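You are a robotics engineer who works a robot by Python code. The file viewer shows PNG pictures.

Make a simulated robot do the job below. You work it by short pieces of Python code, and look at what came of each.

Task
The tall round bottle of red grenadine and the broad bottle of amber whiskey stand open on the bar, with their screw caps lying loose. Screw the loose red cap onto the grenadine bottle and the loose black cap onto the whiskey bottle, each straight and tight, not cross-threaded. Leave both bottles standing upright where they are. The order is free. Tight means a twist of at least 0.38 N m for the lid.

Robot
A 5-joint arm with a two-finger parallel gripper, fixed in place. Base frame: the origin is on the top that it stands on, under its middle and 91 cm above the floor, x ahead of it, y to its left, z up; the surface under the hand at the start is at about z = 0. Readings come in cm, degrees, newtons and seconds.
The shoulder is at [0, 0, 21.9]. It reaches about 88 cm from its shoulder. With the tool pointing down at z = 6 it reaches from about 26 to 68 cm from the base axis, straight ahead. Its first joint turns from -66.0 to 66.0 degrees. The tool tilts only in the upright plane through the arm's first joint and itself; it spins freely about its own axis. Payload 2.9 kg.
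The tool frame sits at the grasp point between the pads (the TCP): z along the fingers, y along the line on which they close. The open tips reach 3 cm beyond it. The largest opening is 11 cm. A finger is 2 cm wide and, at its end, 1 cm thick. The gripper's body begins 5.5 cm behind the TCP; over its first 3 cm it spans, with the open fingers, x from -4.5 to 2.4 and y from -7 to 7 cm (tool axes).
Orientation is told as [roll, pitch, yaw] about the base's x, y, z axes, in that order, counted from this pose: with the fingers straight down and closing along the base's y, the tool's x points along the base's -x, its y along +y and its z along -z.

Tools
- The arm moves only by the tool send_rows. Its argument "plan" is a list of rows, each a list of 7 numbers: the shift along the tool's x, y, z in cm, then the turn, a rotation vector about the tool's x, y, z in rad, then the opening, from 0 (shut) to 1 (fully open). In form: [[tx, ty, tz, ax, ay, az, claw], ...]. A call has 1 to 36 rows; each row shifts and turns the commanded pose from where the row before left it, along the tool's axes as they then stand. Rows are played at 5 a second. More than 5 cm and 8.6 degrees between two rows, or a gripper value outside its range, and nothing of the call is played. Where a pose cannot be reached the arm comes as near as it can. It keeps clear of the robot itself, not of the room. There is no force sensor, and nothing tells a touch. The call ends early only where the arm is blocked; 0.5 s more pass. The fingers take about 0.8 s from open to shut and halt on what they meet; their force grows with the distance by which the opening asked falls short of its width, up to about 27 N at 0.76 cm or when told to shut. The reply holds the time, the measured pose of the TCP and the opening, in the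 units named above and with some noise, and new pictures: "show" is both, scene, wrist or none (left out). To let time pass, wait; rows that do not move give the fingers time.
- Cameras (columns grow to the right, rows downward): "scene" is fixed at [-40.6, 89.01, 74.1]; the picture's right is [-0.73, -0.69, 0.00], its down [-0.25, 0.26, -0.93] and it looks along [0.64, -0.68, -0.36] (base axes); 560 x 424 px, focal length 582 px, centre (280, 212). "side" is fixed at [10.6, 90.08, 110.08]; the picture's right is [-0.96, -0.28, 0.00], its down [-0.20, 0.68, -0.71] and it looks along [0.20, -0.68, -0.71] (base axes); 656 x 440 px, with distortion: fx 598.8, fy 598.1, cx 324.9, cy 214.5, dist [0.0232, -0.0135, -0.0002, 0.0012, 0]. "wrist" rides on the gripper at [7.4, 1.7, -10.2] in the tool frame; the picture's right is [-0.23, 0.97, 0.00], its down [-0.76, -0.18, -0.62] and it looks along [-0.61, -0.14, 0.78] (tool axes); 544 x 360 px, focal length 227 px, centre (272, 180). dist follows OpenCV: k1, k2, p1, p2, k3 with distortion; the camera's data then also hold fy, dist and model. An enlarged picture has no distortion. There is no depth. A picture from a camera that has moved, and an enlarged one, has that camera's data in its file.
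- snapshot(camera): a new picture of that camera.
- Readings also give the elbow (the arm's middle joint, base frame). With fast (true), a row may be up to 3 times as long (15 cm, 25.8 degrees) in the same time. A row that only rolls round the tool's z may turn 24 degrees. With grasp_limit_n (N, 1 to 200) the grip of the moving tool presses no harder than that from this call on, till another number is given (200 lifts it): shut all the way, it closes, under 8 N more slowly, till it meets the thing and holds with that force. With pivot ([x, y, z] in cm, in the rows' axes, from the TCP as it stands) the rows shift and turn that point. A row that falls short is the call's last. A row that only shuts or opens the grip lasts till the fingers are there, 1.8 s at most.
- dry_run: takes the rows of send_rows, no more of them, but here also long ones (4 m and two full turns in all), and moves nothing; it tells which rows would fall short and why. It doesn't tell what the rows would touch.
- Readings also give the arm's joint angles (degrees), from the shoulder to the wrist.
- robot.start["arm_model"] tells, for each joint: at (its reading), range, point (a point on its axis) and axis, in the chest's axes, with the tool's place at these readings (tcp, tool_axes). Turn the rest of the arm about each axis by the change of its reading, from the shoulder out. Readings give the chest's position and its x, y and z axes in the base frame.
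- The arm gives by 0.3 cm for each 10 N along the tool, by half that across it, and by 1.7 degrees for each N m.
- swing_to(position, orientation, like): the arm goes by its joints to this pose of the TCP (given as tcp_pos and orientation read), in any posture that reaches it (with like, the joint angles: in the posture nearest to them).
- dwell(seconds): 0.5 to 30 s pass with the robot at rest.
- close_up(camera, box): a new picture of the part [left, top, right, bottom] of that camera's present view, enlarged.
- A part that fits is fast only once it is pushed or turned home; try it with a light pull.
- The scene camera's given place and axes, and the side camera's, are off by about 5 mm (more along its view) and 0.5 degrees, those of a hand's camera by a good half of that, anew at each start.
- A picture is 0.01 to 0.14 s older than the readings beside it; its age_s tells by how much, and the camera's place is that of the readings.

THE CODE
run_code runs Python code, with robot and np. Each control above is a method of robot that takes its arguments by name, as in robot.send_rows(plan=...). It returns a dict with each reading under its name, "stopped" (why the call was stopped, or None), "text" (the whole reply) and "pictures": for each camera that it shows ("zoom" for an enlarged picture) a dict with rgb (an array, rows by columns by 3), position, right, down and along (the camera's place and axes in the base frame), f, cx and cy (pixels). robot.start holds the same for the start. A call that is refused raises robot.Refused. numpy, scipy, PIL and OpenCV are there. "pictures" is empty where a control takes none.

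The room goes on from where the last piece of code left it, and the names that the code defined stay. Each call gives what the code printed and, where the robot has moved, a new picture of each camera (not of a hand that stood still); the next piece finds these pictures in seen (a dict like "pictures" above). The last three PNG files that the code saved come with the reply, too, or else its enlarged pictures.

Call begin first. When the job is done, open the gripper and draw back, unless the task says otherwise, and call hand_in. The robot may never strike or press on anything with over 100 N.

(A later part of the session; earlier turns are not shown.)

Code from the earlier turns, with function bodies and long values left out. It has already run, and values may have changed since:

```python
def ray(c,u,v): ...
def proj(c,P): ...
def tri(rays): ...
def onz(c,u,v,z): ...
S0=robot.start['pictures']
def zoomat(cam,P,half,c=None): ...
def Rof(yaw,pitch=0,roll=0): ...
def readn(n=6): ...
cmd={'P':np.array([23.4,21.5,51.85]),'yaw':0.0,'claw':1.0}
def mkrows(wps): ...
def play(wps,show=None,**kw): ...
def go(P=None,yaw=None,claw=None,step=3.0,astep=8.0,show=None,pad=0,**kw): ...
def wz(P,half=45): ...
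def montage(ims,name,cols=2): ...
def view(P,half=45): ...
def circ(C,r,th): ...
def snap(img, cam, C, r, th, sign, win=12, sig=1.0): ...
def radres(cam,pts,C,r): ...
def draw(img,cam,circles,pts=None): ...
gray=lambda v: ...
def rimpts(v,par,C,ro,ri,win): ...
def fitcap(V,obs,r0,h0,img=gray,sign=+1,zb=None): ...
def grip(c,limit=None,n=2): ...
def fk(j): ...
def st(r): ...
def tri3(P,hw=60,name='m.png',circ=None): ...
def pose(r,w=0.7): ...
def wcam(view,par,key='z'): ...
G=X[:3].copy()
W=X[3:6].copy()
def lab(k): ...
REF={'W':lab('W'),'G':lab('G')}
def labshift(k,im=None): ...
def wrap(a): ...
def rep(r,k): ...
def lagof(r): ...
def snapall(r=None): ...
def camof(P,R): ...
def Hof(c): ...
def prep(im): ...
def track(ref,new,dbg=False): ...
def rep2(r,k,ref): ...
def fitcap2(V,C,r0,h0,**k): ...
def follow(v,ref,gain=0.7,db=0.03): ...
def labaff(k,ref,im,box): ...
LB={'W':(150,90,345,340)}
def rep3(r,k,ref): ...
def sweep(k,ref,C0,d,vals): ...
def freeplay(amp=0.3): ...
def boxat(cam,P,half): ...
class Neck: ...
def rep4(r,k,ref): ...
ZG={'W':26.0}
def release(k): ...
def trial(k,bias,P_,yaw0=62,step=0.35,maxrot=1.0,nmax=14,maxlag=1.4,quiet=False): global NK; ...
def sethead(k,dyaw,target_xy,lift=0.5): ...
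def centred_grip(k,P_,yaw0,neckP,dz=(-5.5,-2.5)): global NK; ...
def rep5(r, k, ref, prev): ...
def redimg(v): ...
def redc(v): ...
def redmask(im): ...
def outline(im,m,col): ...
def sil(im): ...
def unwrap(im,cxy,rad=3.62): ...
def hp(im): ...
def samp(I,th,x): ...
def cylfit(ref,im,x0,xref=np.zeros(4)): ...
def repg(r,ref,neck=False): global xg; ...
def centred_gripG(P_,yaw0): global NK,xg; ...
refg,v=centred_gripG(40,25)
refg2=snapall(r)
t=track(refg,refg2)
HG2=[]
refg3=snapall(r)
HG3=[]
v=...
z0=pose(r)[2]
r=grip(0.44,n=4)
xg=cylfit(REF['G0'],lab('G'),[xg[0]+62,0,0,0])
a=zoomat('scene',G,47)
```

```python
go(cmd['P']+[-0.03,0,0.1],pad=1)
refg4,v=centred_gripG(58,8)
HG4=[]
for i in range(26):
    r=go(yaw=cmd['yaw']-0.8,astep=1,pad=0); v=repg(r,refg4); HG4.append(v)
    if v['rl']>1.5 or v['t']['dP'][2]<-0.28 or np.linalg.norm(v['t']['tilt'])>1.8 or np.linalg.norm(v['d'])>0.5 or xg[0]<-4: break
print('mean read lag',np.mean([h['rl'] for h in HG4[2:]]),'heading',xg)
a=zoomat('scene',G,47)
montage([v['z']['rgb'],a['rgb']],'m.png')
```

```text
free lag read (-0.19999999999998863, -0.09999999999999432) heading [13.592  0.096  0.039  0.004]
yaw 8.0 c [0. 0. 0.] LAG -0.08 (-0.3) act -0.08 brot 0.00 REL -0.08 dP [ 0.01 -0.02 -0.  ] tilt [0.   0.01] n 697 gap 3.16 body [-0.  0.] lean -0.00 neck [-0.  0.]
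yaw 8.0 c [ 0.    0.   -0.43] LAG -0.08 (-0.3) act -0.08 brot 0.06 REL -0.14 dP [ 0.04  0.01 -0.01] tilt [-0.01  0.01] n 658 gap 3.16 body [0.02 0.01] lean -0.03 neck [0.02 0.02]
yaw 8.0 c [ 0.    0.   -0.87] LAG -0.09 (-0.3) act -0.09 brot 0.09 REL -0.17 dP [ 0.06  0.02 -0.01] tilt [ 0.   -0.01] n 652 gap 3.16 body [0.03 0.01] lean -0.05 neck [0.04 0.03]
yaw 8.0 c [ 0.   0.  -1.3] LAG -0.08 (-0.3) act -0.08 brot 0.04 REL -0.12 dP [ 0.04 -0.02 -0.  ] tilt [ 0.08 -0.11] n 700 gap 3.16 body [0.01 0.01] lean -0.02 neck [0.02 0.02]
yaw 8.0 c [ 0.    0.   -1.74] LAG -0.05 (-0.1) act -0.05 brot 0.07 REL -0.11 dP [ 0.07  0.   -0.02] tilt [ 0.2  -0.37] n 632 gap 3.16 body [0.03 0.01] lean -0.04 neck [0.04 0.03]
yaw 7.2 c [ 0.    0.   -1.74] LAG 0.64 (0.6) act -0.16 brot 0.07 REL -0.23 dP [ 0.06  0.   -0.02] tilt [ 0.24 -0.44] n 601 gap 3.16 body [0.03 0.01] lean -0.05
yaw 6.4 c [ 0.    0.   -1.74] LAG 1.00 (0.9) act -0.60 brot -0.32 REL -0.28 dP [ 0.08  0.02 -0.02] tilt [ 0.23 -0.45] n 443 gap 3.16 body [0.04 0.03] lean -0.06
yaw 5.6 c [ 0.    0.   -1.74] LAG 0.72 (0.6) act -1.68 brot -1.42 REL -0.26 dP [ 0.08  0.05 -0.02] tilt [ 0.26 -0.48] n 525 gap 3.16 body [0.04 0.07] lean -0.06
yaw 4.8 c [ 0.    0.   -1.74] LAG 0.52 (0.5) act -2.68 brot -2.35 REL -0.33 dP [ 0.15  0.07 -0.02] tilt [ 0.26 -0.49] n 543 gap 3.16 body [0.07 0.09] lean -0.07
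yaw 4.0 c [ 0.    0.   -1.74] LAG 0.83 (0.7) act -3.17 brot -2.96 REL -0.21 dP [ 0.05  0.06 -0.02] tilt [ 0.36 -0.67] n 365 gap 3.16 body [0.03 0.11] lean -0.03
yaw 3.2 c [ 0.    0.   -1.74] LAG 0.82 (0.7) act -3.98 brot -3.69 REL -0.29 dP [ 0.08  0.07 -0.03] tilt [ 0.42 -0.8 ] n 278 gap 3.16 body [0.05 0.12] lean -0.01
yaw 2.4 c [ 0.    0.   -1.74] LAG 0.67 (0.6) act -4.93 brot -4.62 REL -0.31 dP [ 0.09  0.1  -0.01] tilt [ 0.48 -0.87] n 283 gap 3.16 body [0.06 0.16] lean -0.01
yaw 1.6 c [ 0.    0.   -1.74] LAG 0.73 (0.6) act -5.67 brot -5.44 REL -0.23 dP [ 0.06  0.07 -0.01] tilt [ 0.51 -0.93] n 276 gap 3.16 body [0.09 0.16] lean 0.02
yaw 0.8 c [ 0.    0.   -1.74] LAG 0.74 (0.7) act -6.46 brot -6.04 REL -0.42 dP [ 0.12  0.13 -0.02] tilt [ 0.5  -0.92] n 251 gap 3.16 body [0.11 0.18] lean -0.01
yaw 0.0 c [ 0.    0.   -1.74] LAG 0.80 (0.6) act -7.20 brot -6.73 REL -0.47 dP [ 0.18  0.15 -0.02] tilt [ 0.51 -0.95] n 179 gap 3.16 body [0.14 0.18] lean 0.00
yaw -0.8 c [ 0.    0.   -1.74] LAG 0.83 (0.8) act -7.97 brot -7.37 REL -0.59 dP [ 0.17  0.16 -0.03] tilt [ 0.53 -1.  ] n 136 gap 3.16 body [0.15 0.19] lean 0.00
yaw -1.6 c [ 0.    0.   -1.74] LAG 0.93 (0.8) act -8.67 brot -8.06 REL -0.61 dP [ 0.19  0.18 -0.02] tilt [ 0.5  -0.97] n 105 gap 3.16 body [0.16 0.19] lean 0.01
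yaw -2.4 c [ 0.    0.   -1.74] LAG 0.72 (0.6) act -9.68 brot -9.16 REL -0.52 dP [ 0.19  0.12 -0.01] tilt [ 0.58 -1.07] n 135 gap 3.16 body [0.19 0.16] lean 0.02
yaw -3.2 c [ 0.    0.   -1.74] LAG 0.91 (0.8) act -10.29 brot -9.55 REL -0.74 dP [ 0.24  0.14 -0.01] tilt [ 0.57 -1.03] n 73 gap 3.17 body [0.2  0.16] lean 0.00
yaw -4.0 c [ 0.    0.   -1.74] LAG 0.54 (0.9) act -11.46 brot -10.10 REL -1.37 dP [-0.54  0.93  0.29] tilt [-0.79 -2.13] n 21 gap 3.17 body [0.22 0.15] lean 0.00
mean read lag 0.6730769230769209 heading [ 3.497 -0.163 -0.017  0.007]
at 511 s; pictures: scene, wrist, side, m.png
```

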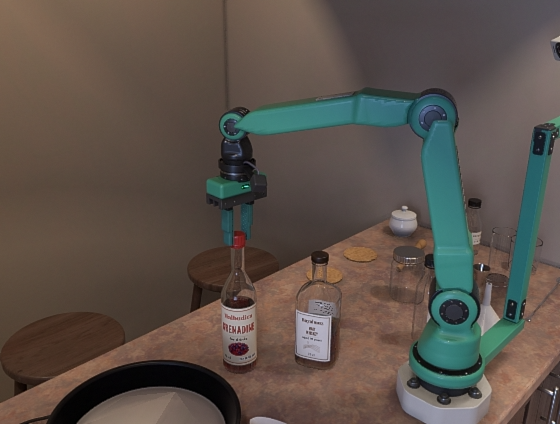

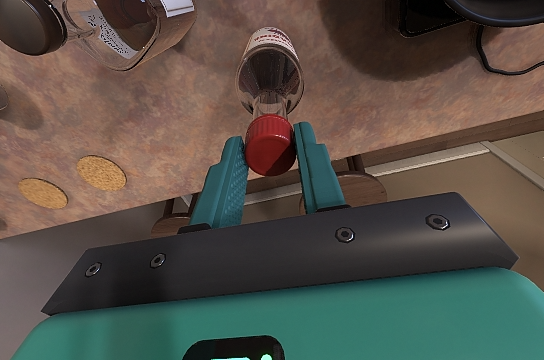

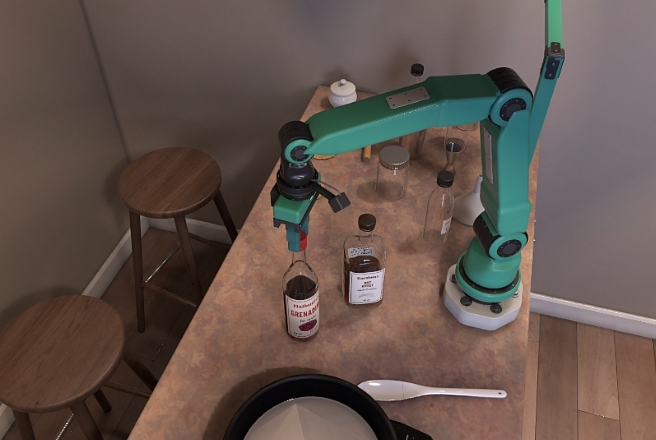

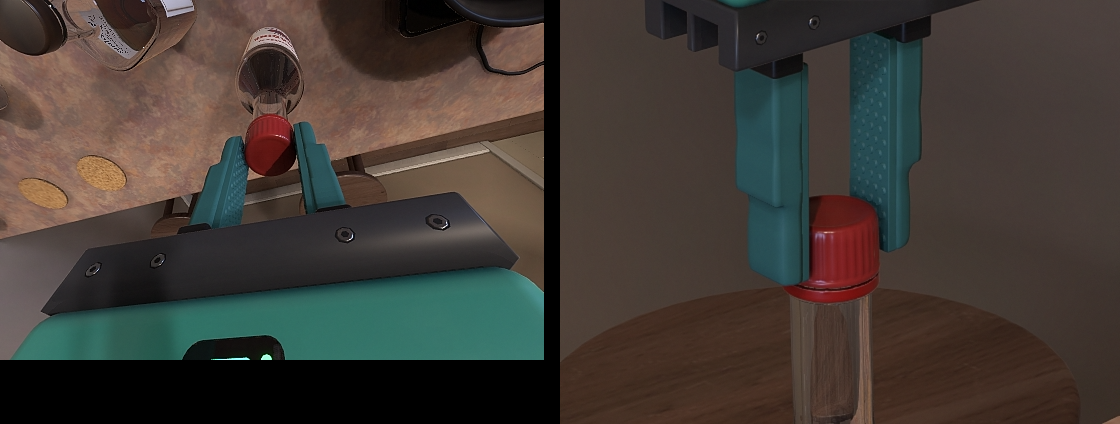

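```python
r=robot.dwell(seconds=0.5); st(r); refg5=snapall(r); refg5['xg']=xg.copy(); print(lagof(r), 'give',pose(r)-cmd['P'])
HG5=[]
for i in range(22):
    r=go(yaw=cmd['yaw']-0.8,astep=1,pad=0); v=repg(r,refg5); HG5.append(v)
    if v['rl']>1.5 or v['t']['dP'][2]<-0.2 or np.linalg.norm(v['t']['tilt'])>0.9 or np.linalg.norm(v['d'])>0.4 or xg[0]<-11: break
print('mean read lag',np.mean([h['rl'] for h in HG5]),'heading',xg)
a=zoomat('scene',G,47)
montage([v['z']['rgb'],a['rgb']],'m.png')
```

```text
t 511.3 tcp [36.25, 19.4, 31.46] fk [36.31 19.47 31.48] ori [0.6, -1.1, -3.2] gap 3.17 j [-28.2, 6.7, 94.5, 77.6, 31.4] | cmd [36.31 19.39 29.8 ] -4.0
(0.8000000000000114, 0.8000000000000114) give [-0.014  0.056  1.679]
yaw -4.8 c [0. 0. 0.] LAG 0.06 (0.8) act -0.74 brot -0.91 REL 0.17 dP [-0.04 -0.02 -0.  ] tilt [ 0.03 -0.14] n 685 gap 3.17 body [ 0.01 -0.03] lean 0.01
yaw -5.6 c [0. 0. 0.] LAG -0.04 (0.8) act -1.64 brot -1.63 REL -0.00 dP [ 0.01 -0.02 -0.02] tilt [-0.1   0.15] n 538 gap 3.17 body [ 0.01 -0.03] lean -0.01
yaw -6.4 c [0. 0. 0.] LAG -0.08 (0.8) act -2.48 brot -2.49 REL 0.01 dP [-0.03 -0.04 -0.02] tilt [-0.04  0.04] n 515 gap 3.17 body [-0.   -0.06] lean 0.00
yaw -7.2 c [0. 0. 0.] LAG -0.08 (0.6) act -3.28 brot -3.11 REL -0.17 dP [-0.03 -0.04 -0.02] tilt [-0.04  0.04] n 508 gap 3.17 body [-0.02 -0.06] lean -0.01
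yaw -8.0 c [0. 0. 0.] LAG 0.04 (0.8) act -3.96 brot -3.74 REL -0.22 dP [-0.05 -0.04 -0.02] tilt [-0.01 -0.03] n 501 gap 3.17 body [-0.03 -0.06] lean -0.01
yaw -8.8 c [0. 0. 0.] LAG 0.25 (1.1) act -4.55 brot -4.25 REL -0.30 dP [-0.06 -0.06 -0.02] tilt [ 0.02 -0.1 ] n 492 gap 3.17 body [-0.03 -0.07] lean -0.00
yaw -9.6 c [0. 0. 0.] LAG 0.36 (1.1) act -5.24 brot -4.78 REL -0.46 dP [-0.05 -0.03 -0.03] tilt [-0.09  0.11] n 475 gap 3.17 body [-0.03 -0.06] lean -0.01
yaw -10.4 c [0. 0. 0.] LAG 0.05 (0.9) act -6.35 brot -5.68 REL -0.68 dP [-0.06 -0.04 -0.03] tilt [-0.04  0.02] n 446 gap 3.17 body [-0.04 -0.06] lean -0.01
yaw -11.2 c [0. 0. 0.] LAG 0.12 (1.0) act -7.08 brot -6.31 REL -0.77 dP [-0.07 -0.04 -0.03] tilt [-0.02 -0.01] n 435 gap 3.17 body [-0.06 -0.06] lean -0.01
yaw -12.0 c [0. 0. 0.] LAG 0.35 (1.2) act -7.65 brot -6.84 REL -0.81 dP [-0.07 -0.06 -0.03] tilt [-0.01 -0.02] n 439 gap 3.17 body [-0.05 -0.07] lean -0.01
yaw -12.8 c [0. 0. 0.] LAG 0.47 (1.2) act -8.33 brot -7.45 REL -0.88 dP [-0.06 -0.04 -0.03] tilt [ 0.   -0.03] n 413 gap 3.17 body [-0.05 -0.06] lean -0.01
yaw -13.6 c [0. 0. 0.] LAG -0.09 (0.7) act -9.69 brot -8.65 REL -1.04 dP [-0.02 -0.05 -0.04] tilt [-0.1   0.19] n 392 gap 3.17 body [-0.03 -0.07] lean -0.01
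yaw -14.4 c [0. 0. 0.] LAG -0.04 (0.8) act -10.44 brot -9.33 REL -1.11 dP [-0.05 -0.04 -0.04] tilt [-0.1   0.18] n 390 gap 3.17 body [-0.05 -0.06] lean -0.01
yaw -15.2 c [0. 0. 0.] LAG -0.03 (0.8) act -11.23 brot -10.14 REL -1.09 dP [-0.03 -0.01 -0.05] tilt [-0.11  0.18] n 380 gap 3.17 body [-0.04 -0.04] lean -0.02
yaw -16.0 c [0. 0. 0.] LAG -0.07 (0.8) act -12.07 brot -10.91 REL -1.16 dP [-0.02  0.03 -0.05] tilt [-0.15  0.27] n 367 gap 3.17 body [-0.04 -0.01] lean -0.02
yaw -16.8 c [0. 0. 0.] LAG 0.10 (1.0) act -12.70 brot -11.47 REL -1.23 dP [-0.02  0.01 -0.06] tilt [-0.14  0.24] n 359 gap 3.17 body [-0.04 -0.01] lean -0.00
yaw -17.6 c [0. 0. 0.] LAG 0.30 (1.2) act -13.30 brot -12.02 REL -1.28 dP [-0.01  0.01 -0.06] tilt [-0.13  0.24] n 335 gap 3.17 body [-0.02 -0.01] lean -0.00
yaw -18.4 c [0. 0. 0.] LAG 0.18 (1.1) act -14.22 brot -12.89 REL -1.33 dP [-0.04  0.03 -0.07] tilt [-0.16  0.22] n 320 gap 3.17 body [-0.02 -0.01] lean -0.01
yaw -19.2 c [0. 0. 0.] LAG 0.40 (1.1) act -14.80 brot -13.53 REL -1.27 dP [-0.03  0.01 -0.07] tilt [-0.15  0.29] n 324 gap 3.17 body [-0.03 -0.02] lean -0.01
yaw -20.0 c [0. 0. 0.] LAG -0.07 (0.8) act -16.07 brot -14.59 REL -1.48 dP [ 0.    0.02 -0.07] tilt [-0.12  0.24] n 301 gap 3.17 body [-0.02 -0.02] lean -0.01
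mean read lag 0.9250000000000036 heading [-11.091  -0.136  -0.013   0.001]
at 521 s; pictures: scene, wrist, side, m.png
```

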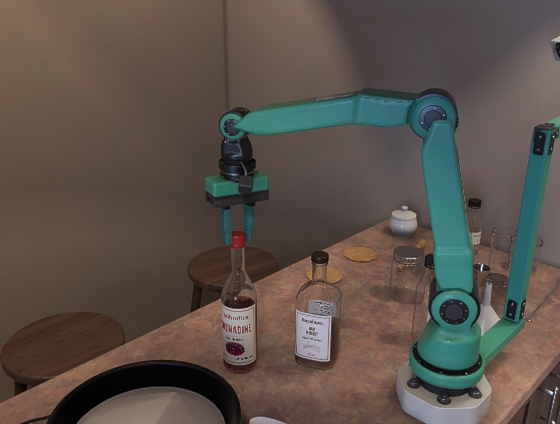

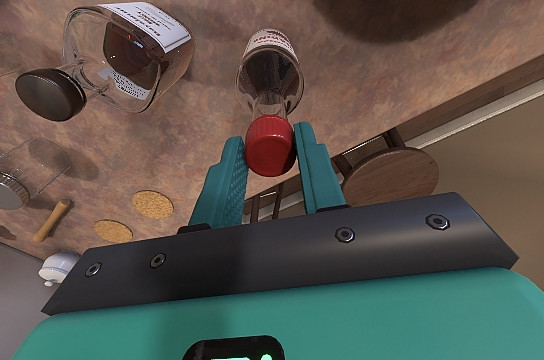

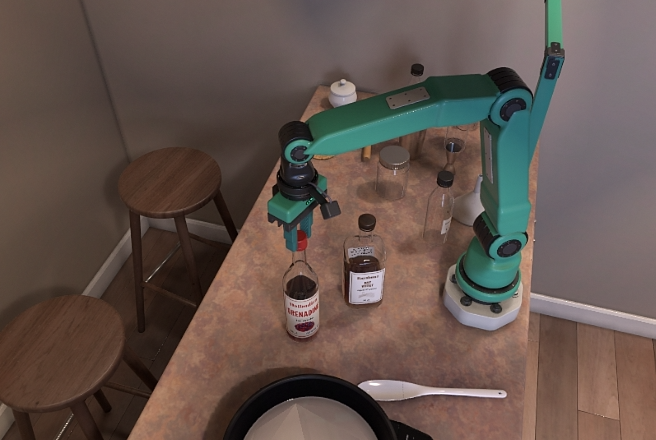

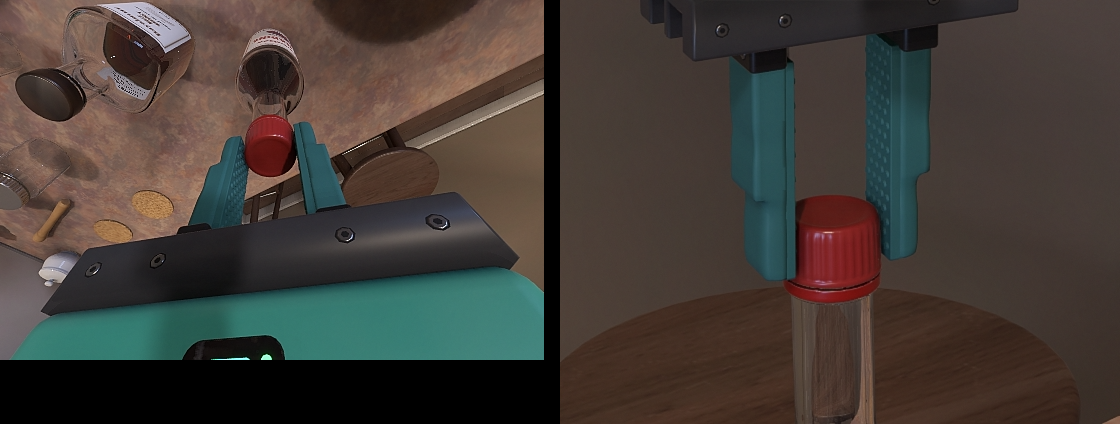

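```python
go(yaw=cmd['yaw']+0.6,pad=1); go([cmd['P'][0]+0.05,cmd['P'][1],31.45],step=0.3,pad=1); grip(0.0,8); r=grip(0.55,n=4); st(r)
go(cmd['P']+[0,0,3.5],step=1.2)
go(yaw=0,astep=7,pad=1); go(yaw=-4,astep=1)
L=[]
for i in range(16):
    r=go(yaw=cmd['yaw']-0.8,astep=1); L.append(np.mean(lagof(r)))
print('free lag',np.mean(L))
go(cmd['P']+[0,0,5],claw=1.0); r=go([27,20,50],yaw=0); r=go([24,21.4,51.8],pad=1); st(r)
robot.dwell(seconds=2)
xg=cylfit(REF['G0'],lab('G'),xg); print('grenadine heading/shift',xg); print('whiskey',labaff('W',REF['W0'],lab('W'),LB['W']))
ims=[zoomat('scene',G+[0,0,-1],47)['rgb'],zoomat('side',G+[0,0,-1],55)['rgb'],zoomat('scene',W+[0,0,-1],47)['rgb'],zoomat('side',W+[0,0,-1],55)['rgb']]
montage(ims,'m.png')
n={c:robot.snapshot(camera=c)['pictures'][c]['rgb'] for c in ('scene','side')}
montage([np.clip(3*np.abs(n[c].astype(int)-S0[c]['rgb'].astype(int)),0,255).astype(np.uint8) for c in n],'diff.png')
```

```text
t 525.0 tcp [36.14, 19.29, 31.58] fk [36.15 19.3  31.49] ori [-0.1, 0.1, -19.2] gap 6.0 j [-28.1, 7.1, 94.0, 79.0, 47.4] | cmd [36.36 19.39 31.45] -19.4
free lag 0.14374999999999982
t 541.7 tcp [23.71, 21.42, 52.03] fk [23.67 21.39 52.01] ori [0.2, -0.3, 0.0] gap 11.01 j [-42.1, -2.0, 68.7, 113.0, 42.1] | cmd [24.  21.4 51.8] 0.0
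grenadine heading/shift [-11.838  -0.122  -0.042   0.001]
whiskey (np.float32(3.1678681), np.float32(0.0013292424), array([-9.142,  1.18 ]))
at 544 s; pictures: scene, wrist, side, m.png, diff.png
```

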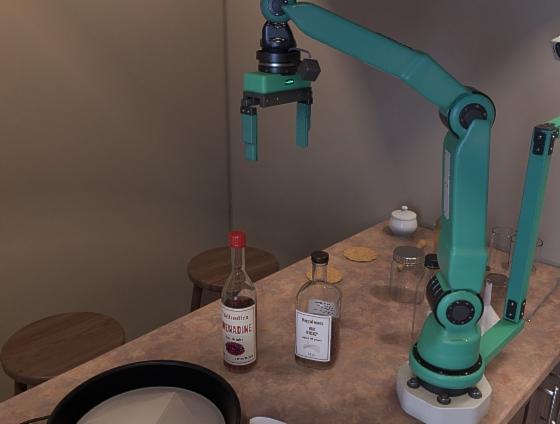

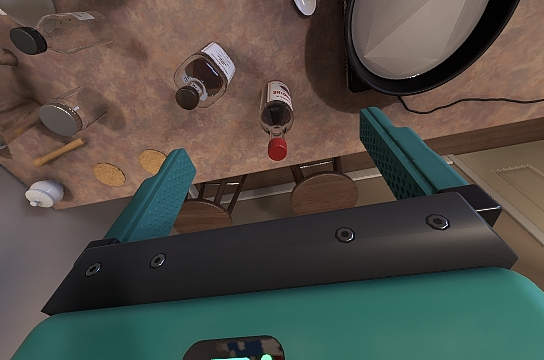

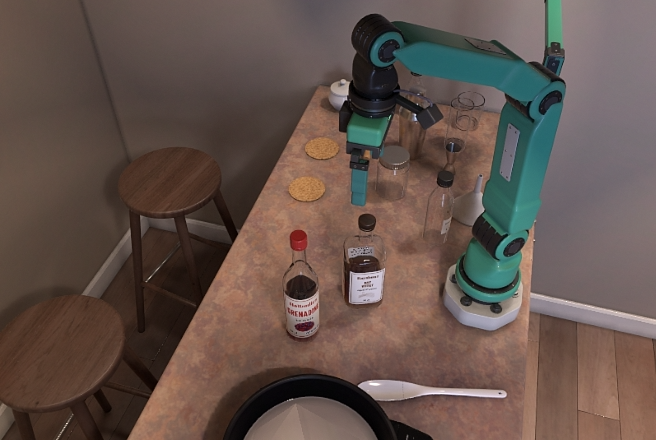

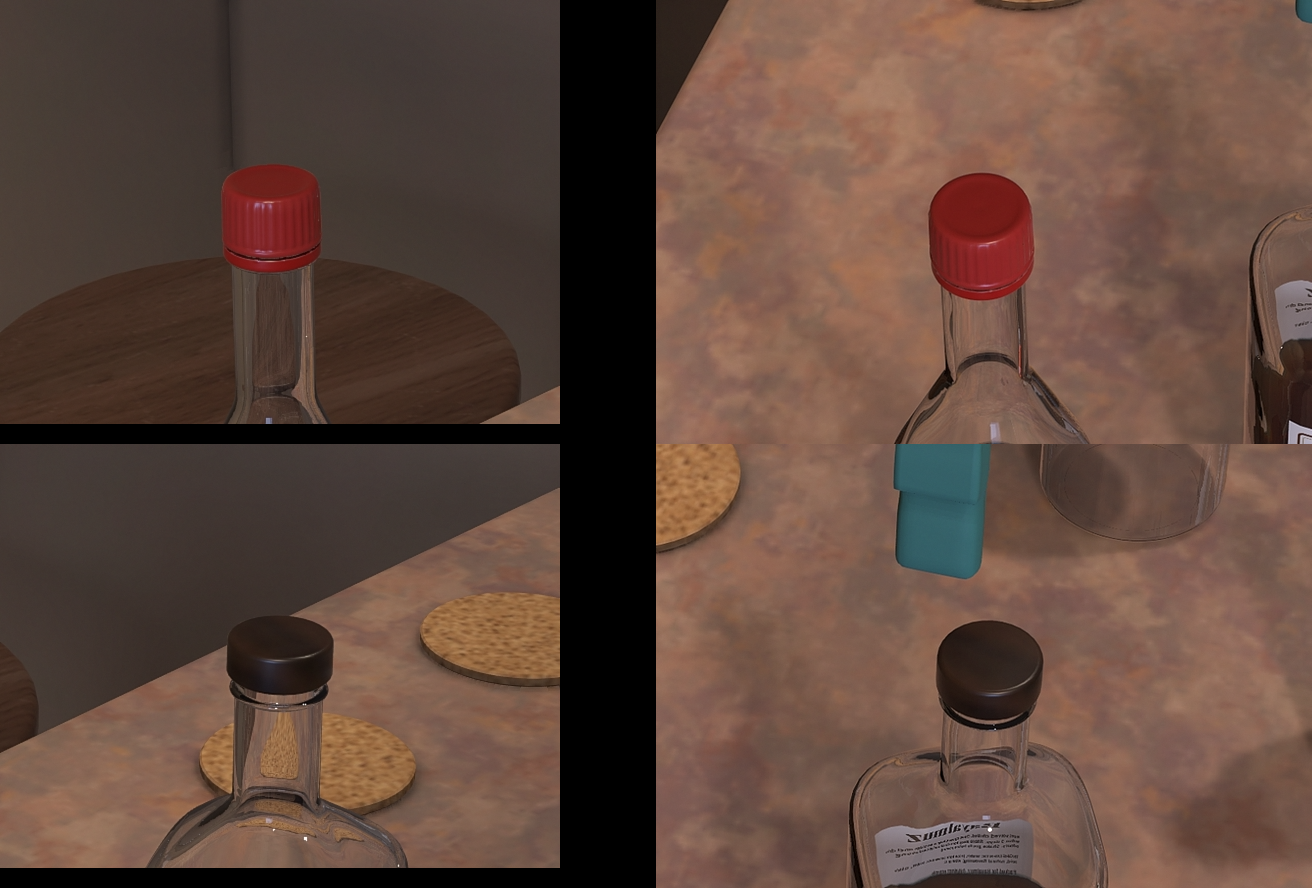

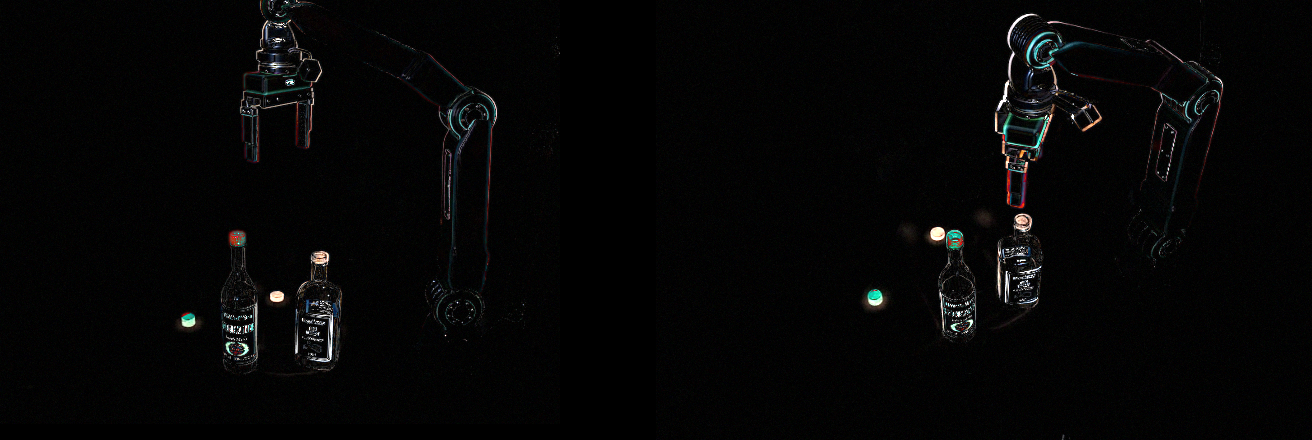

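Request:
hand_in()

```text
Handed in.
```

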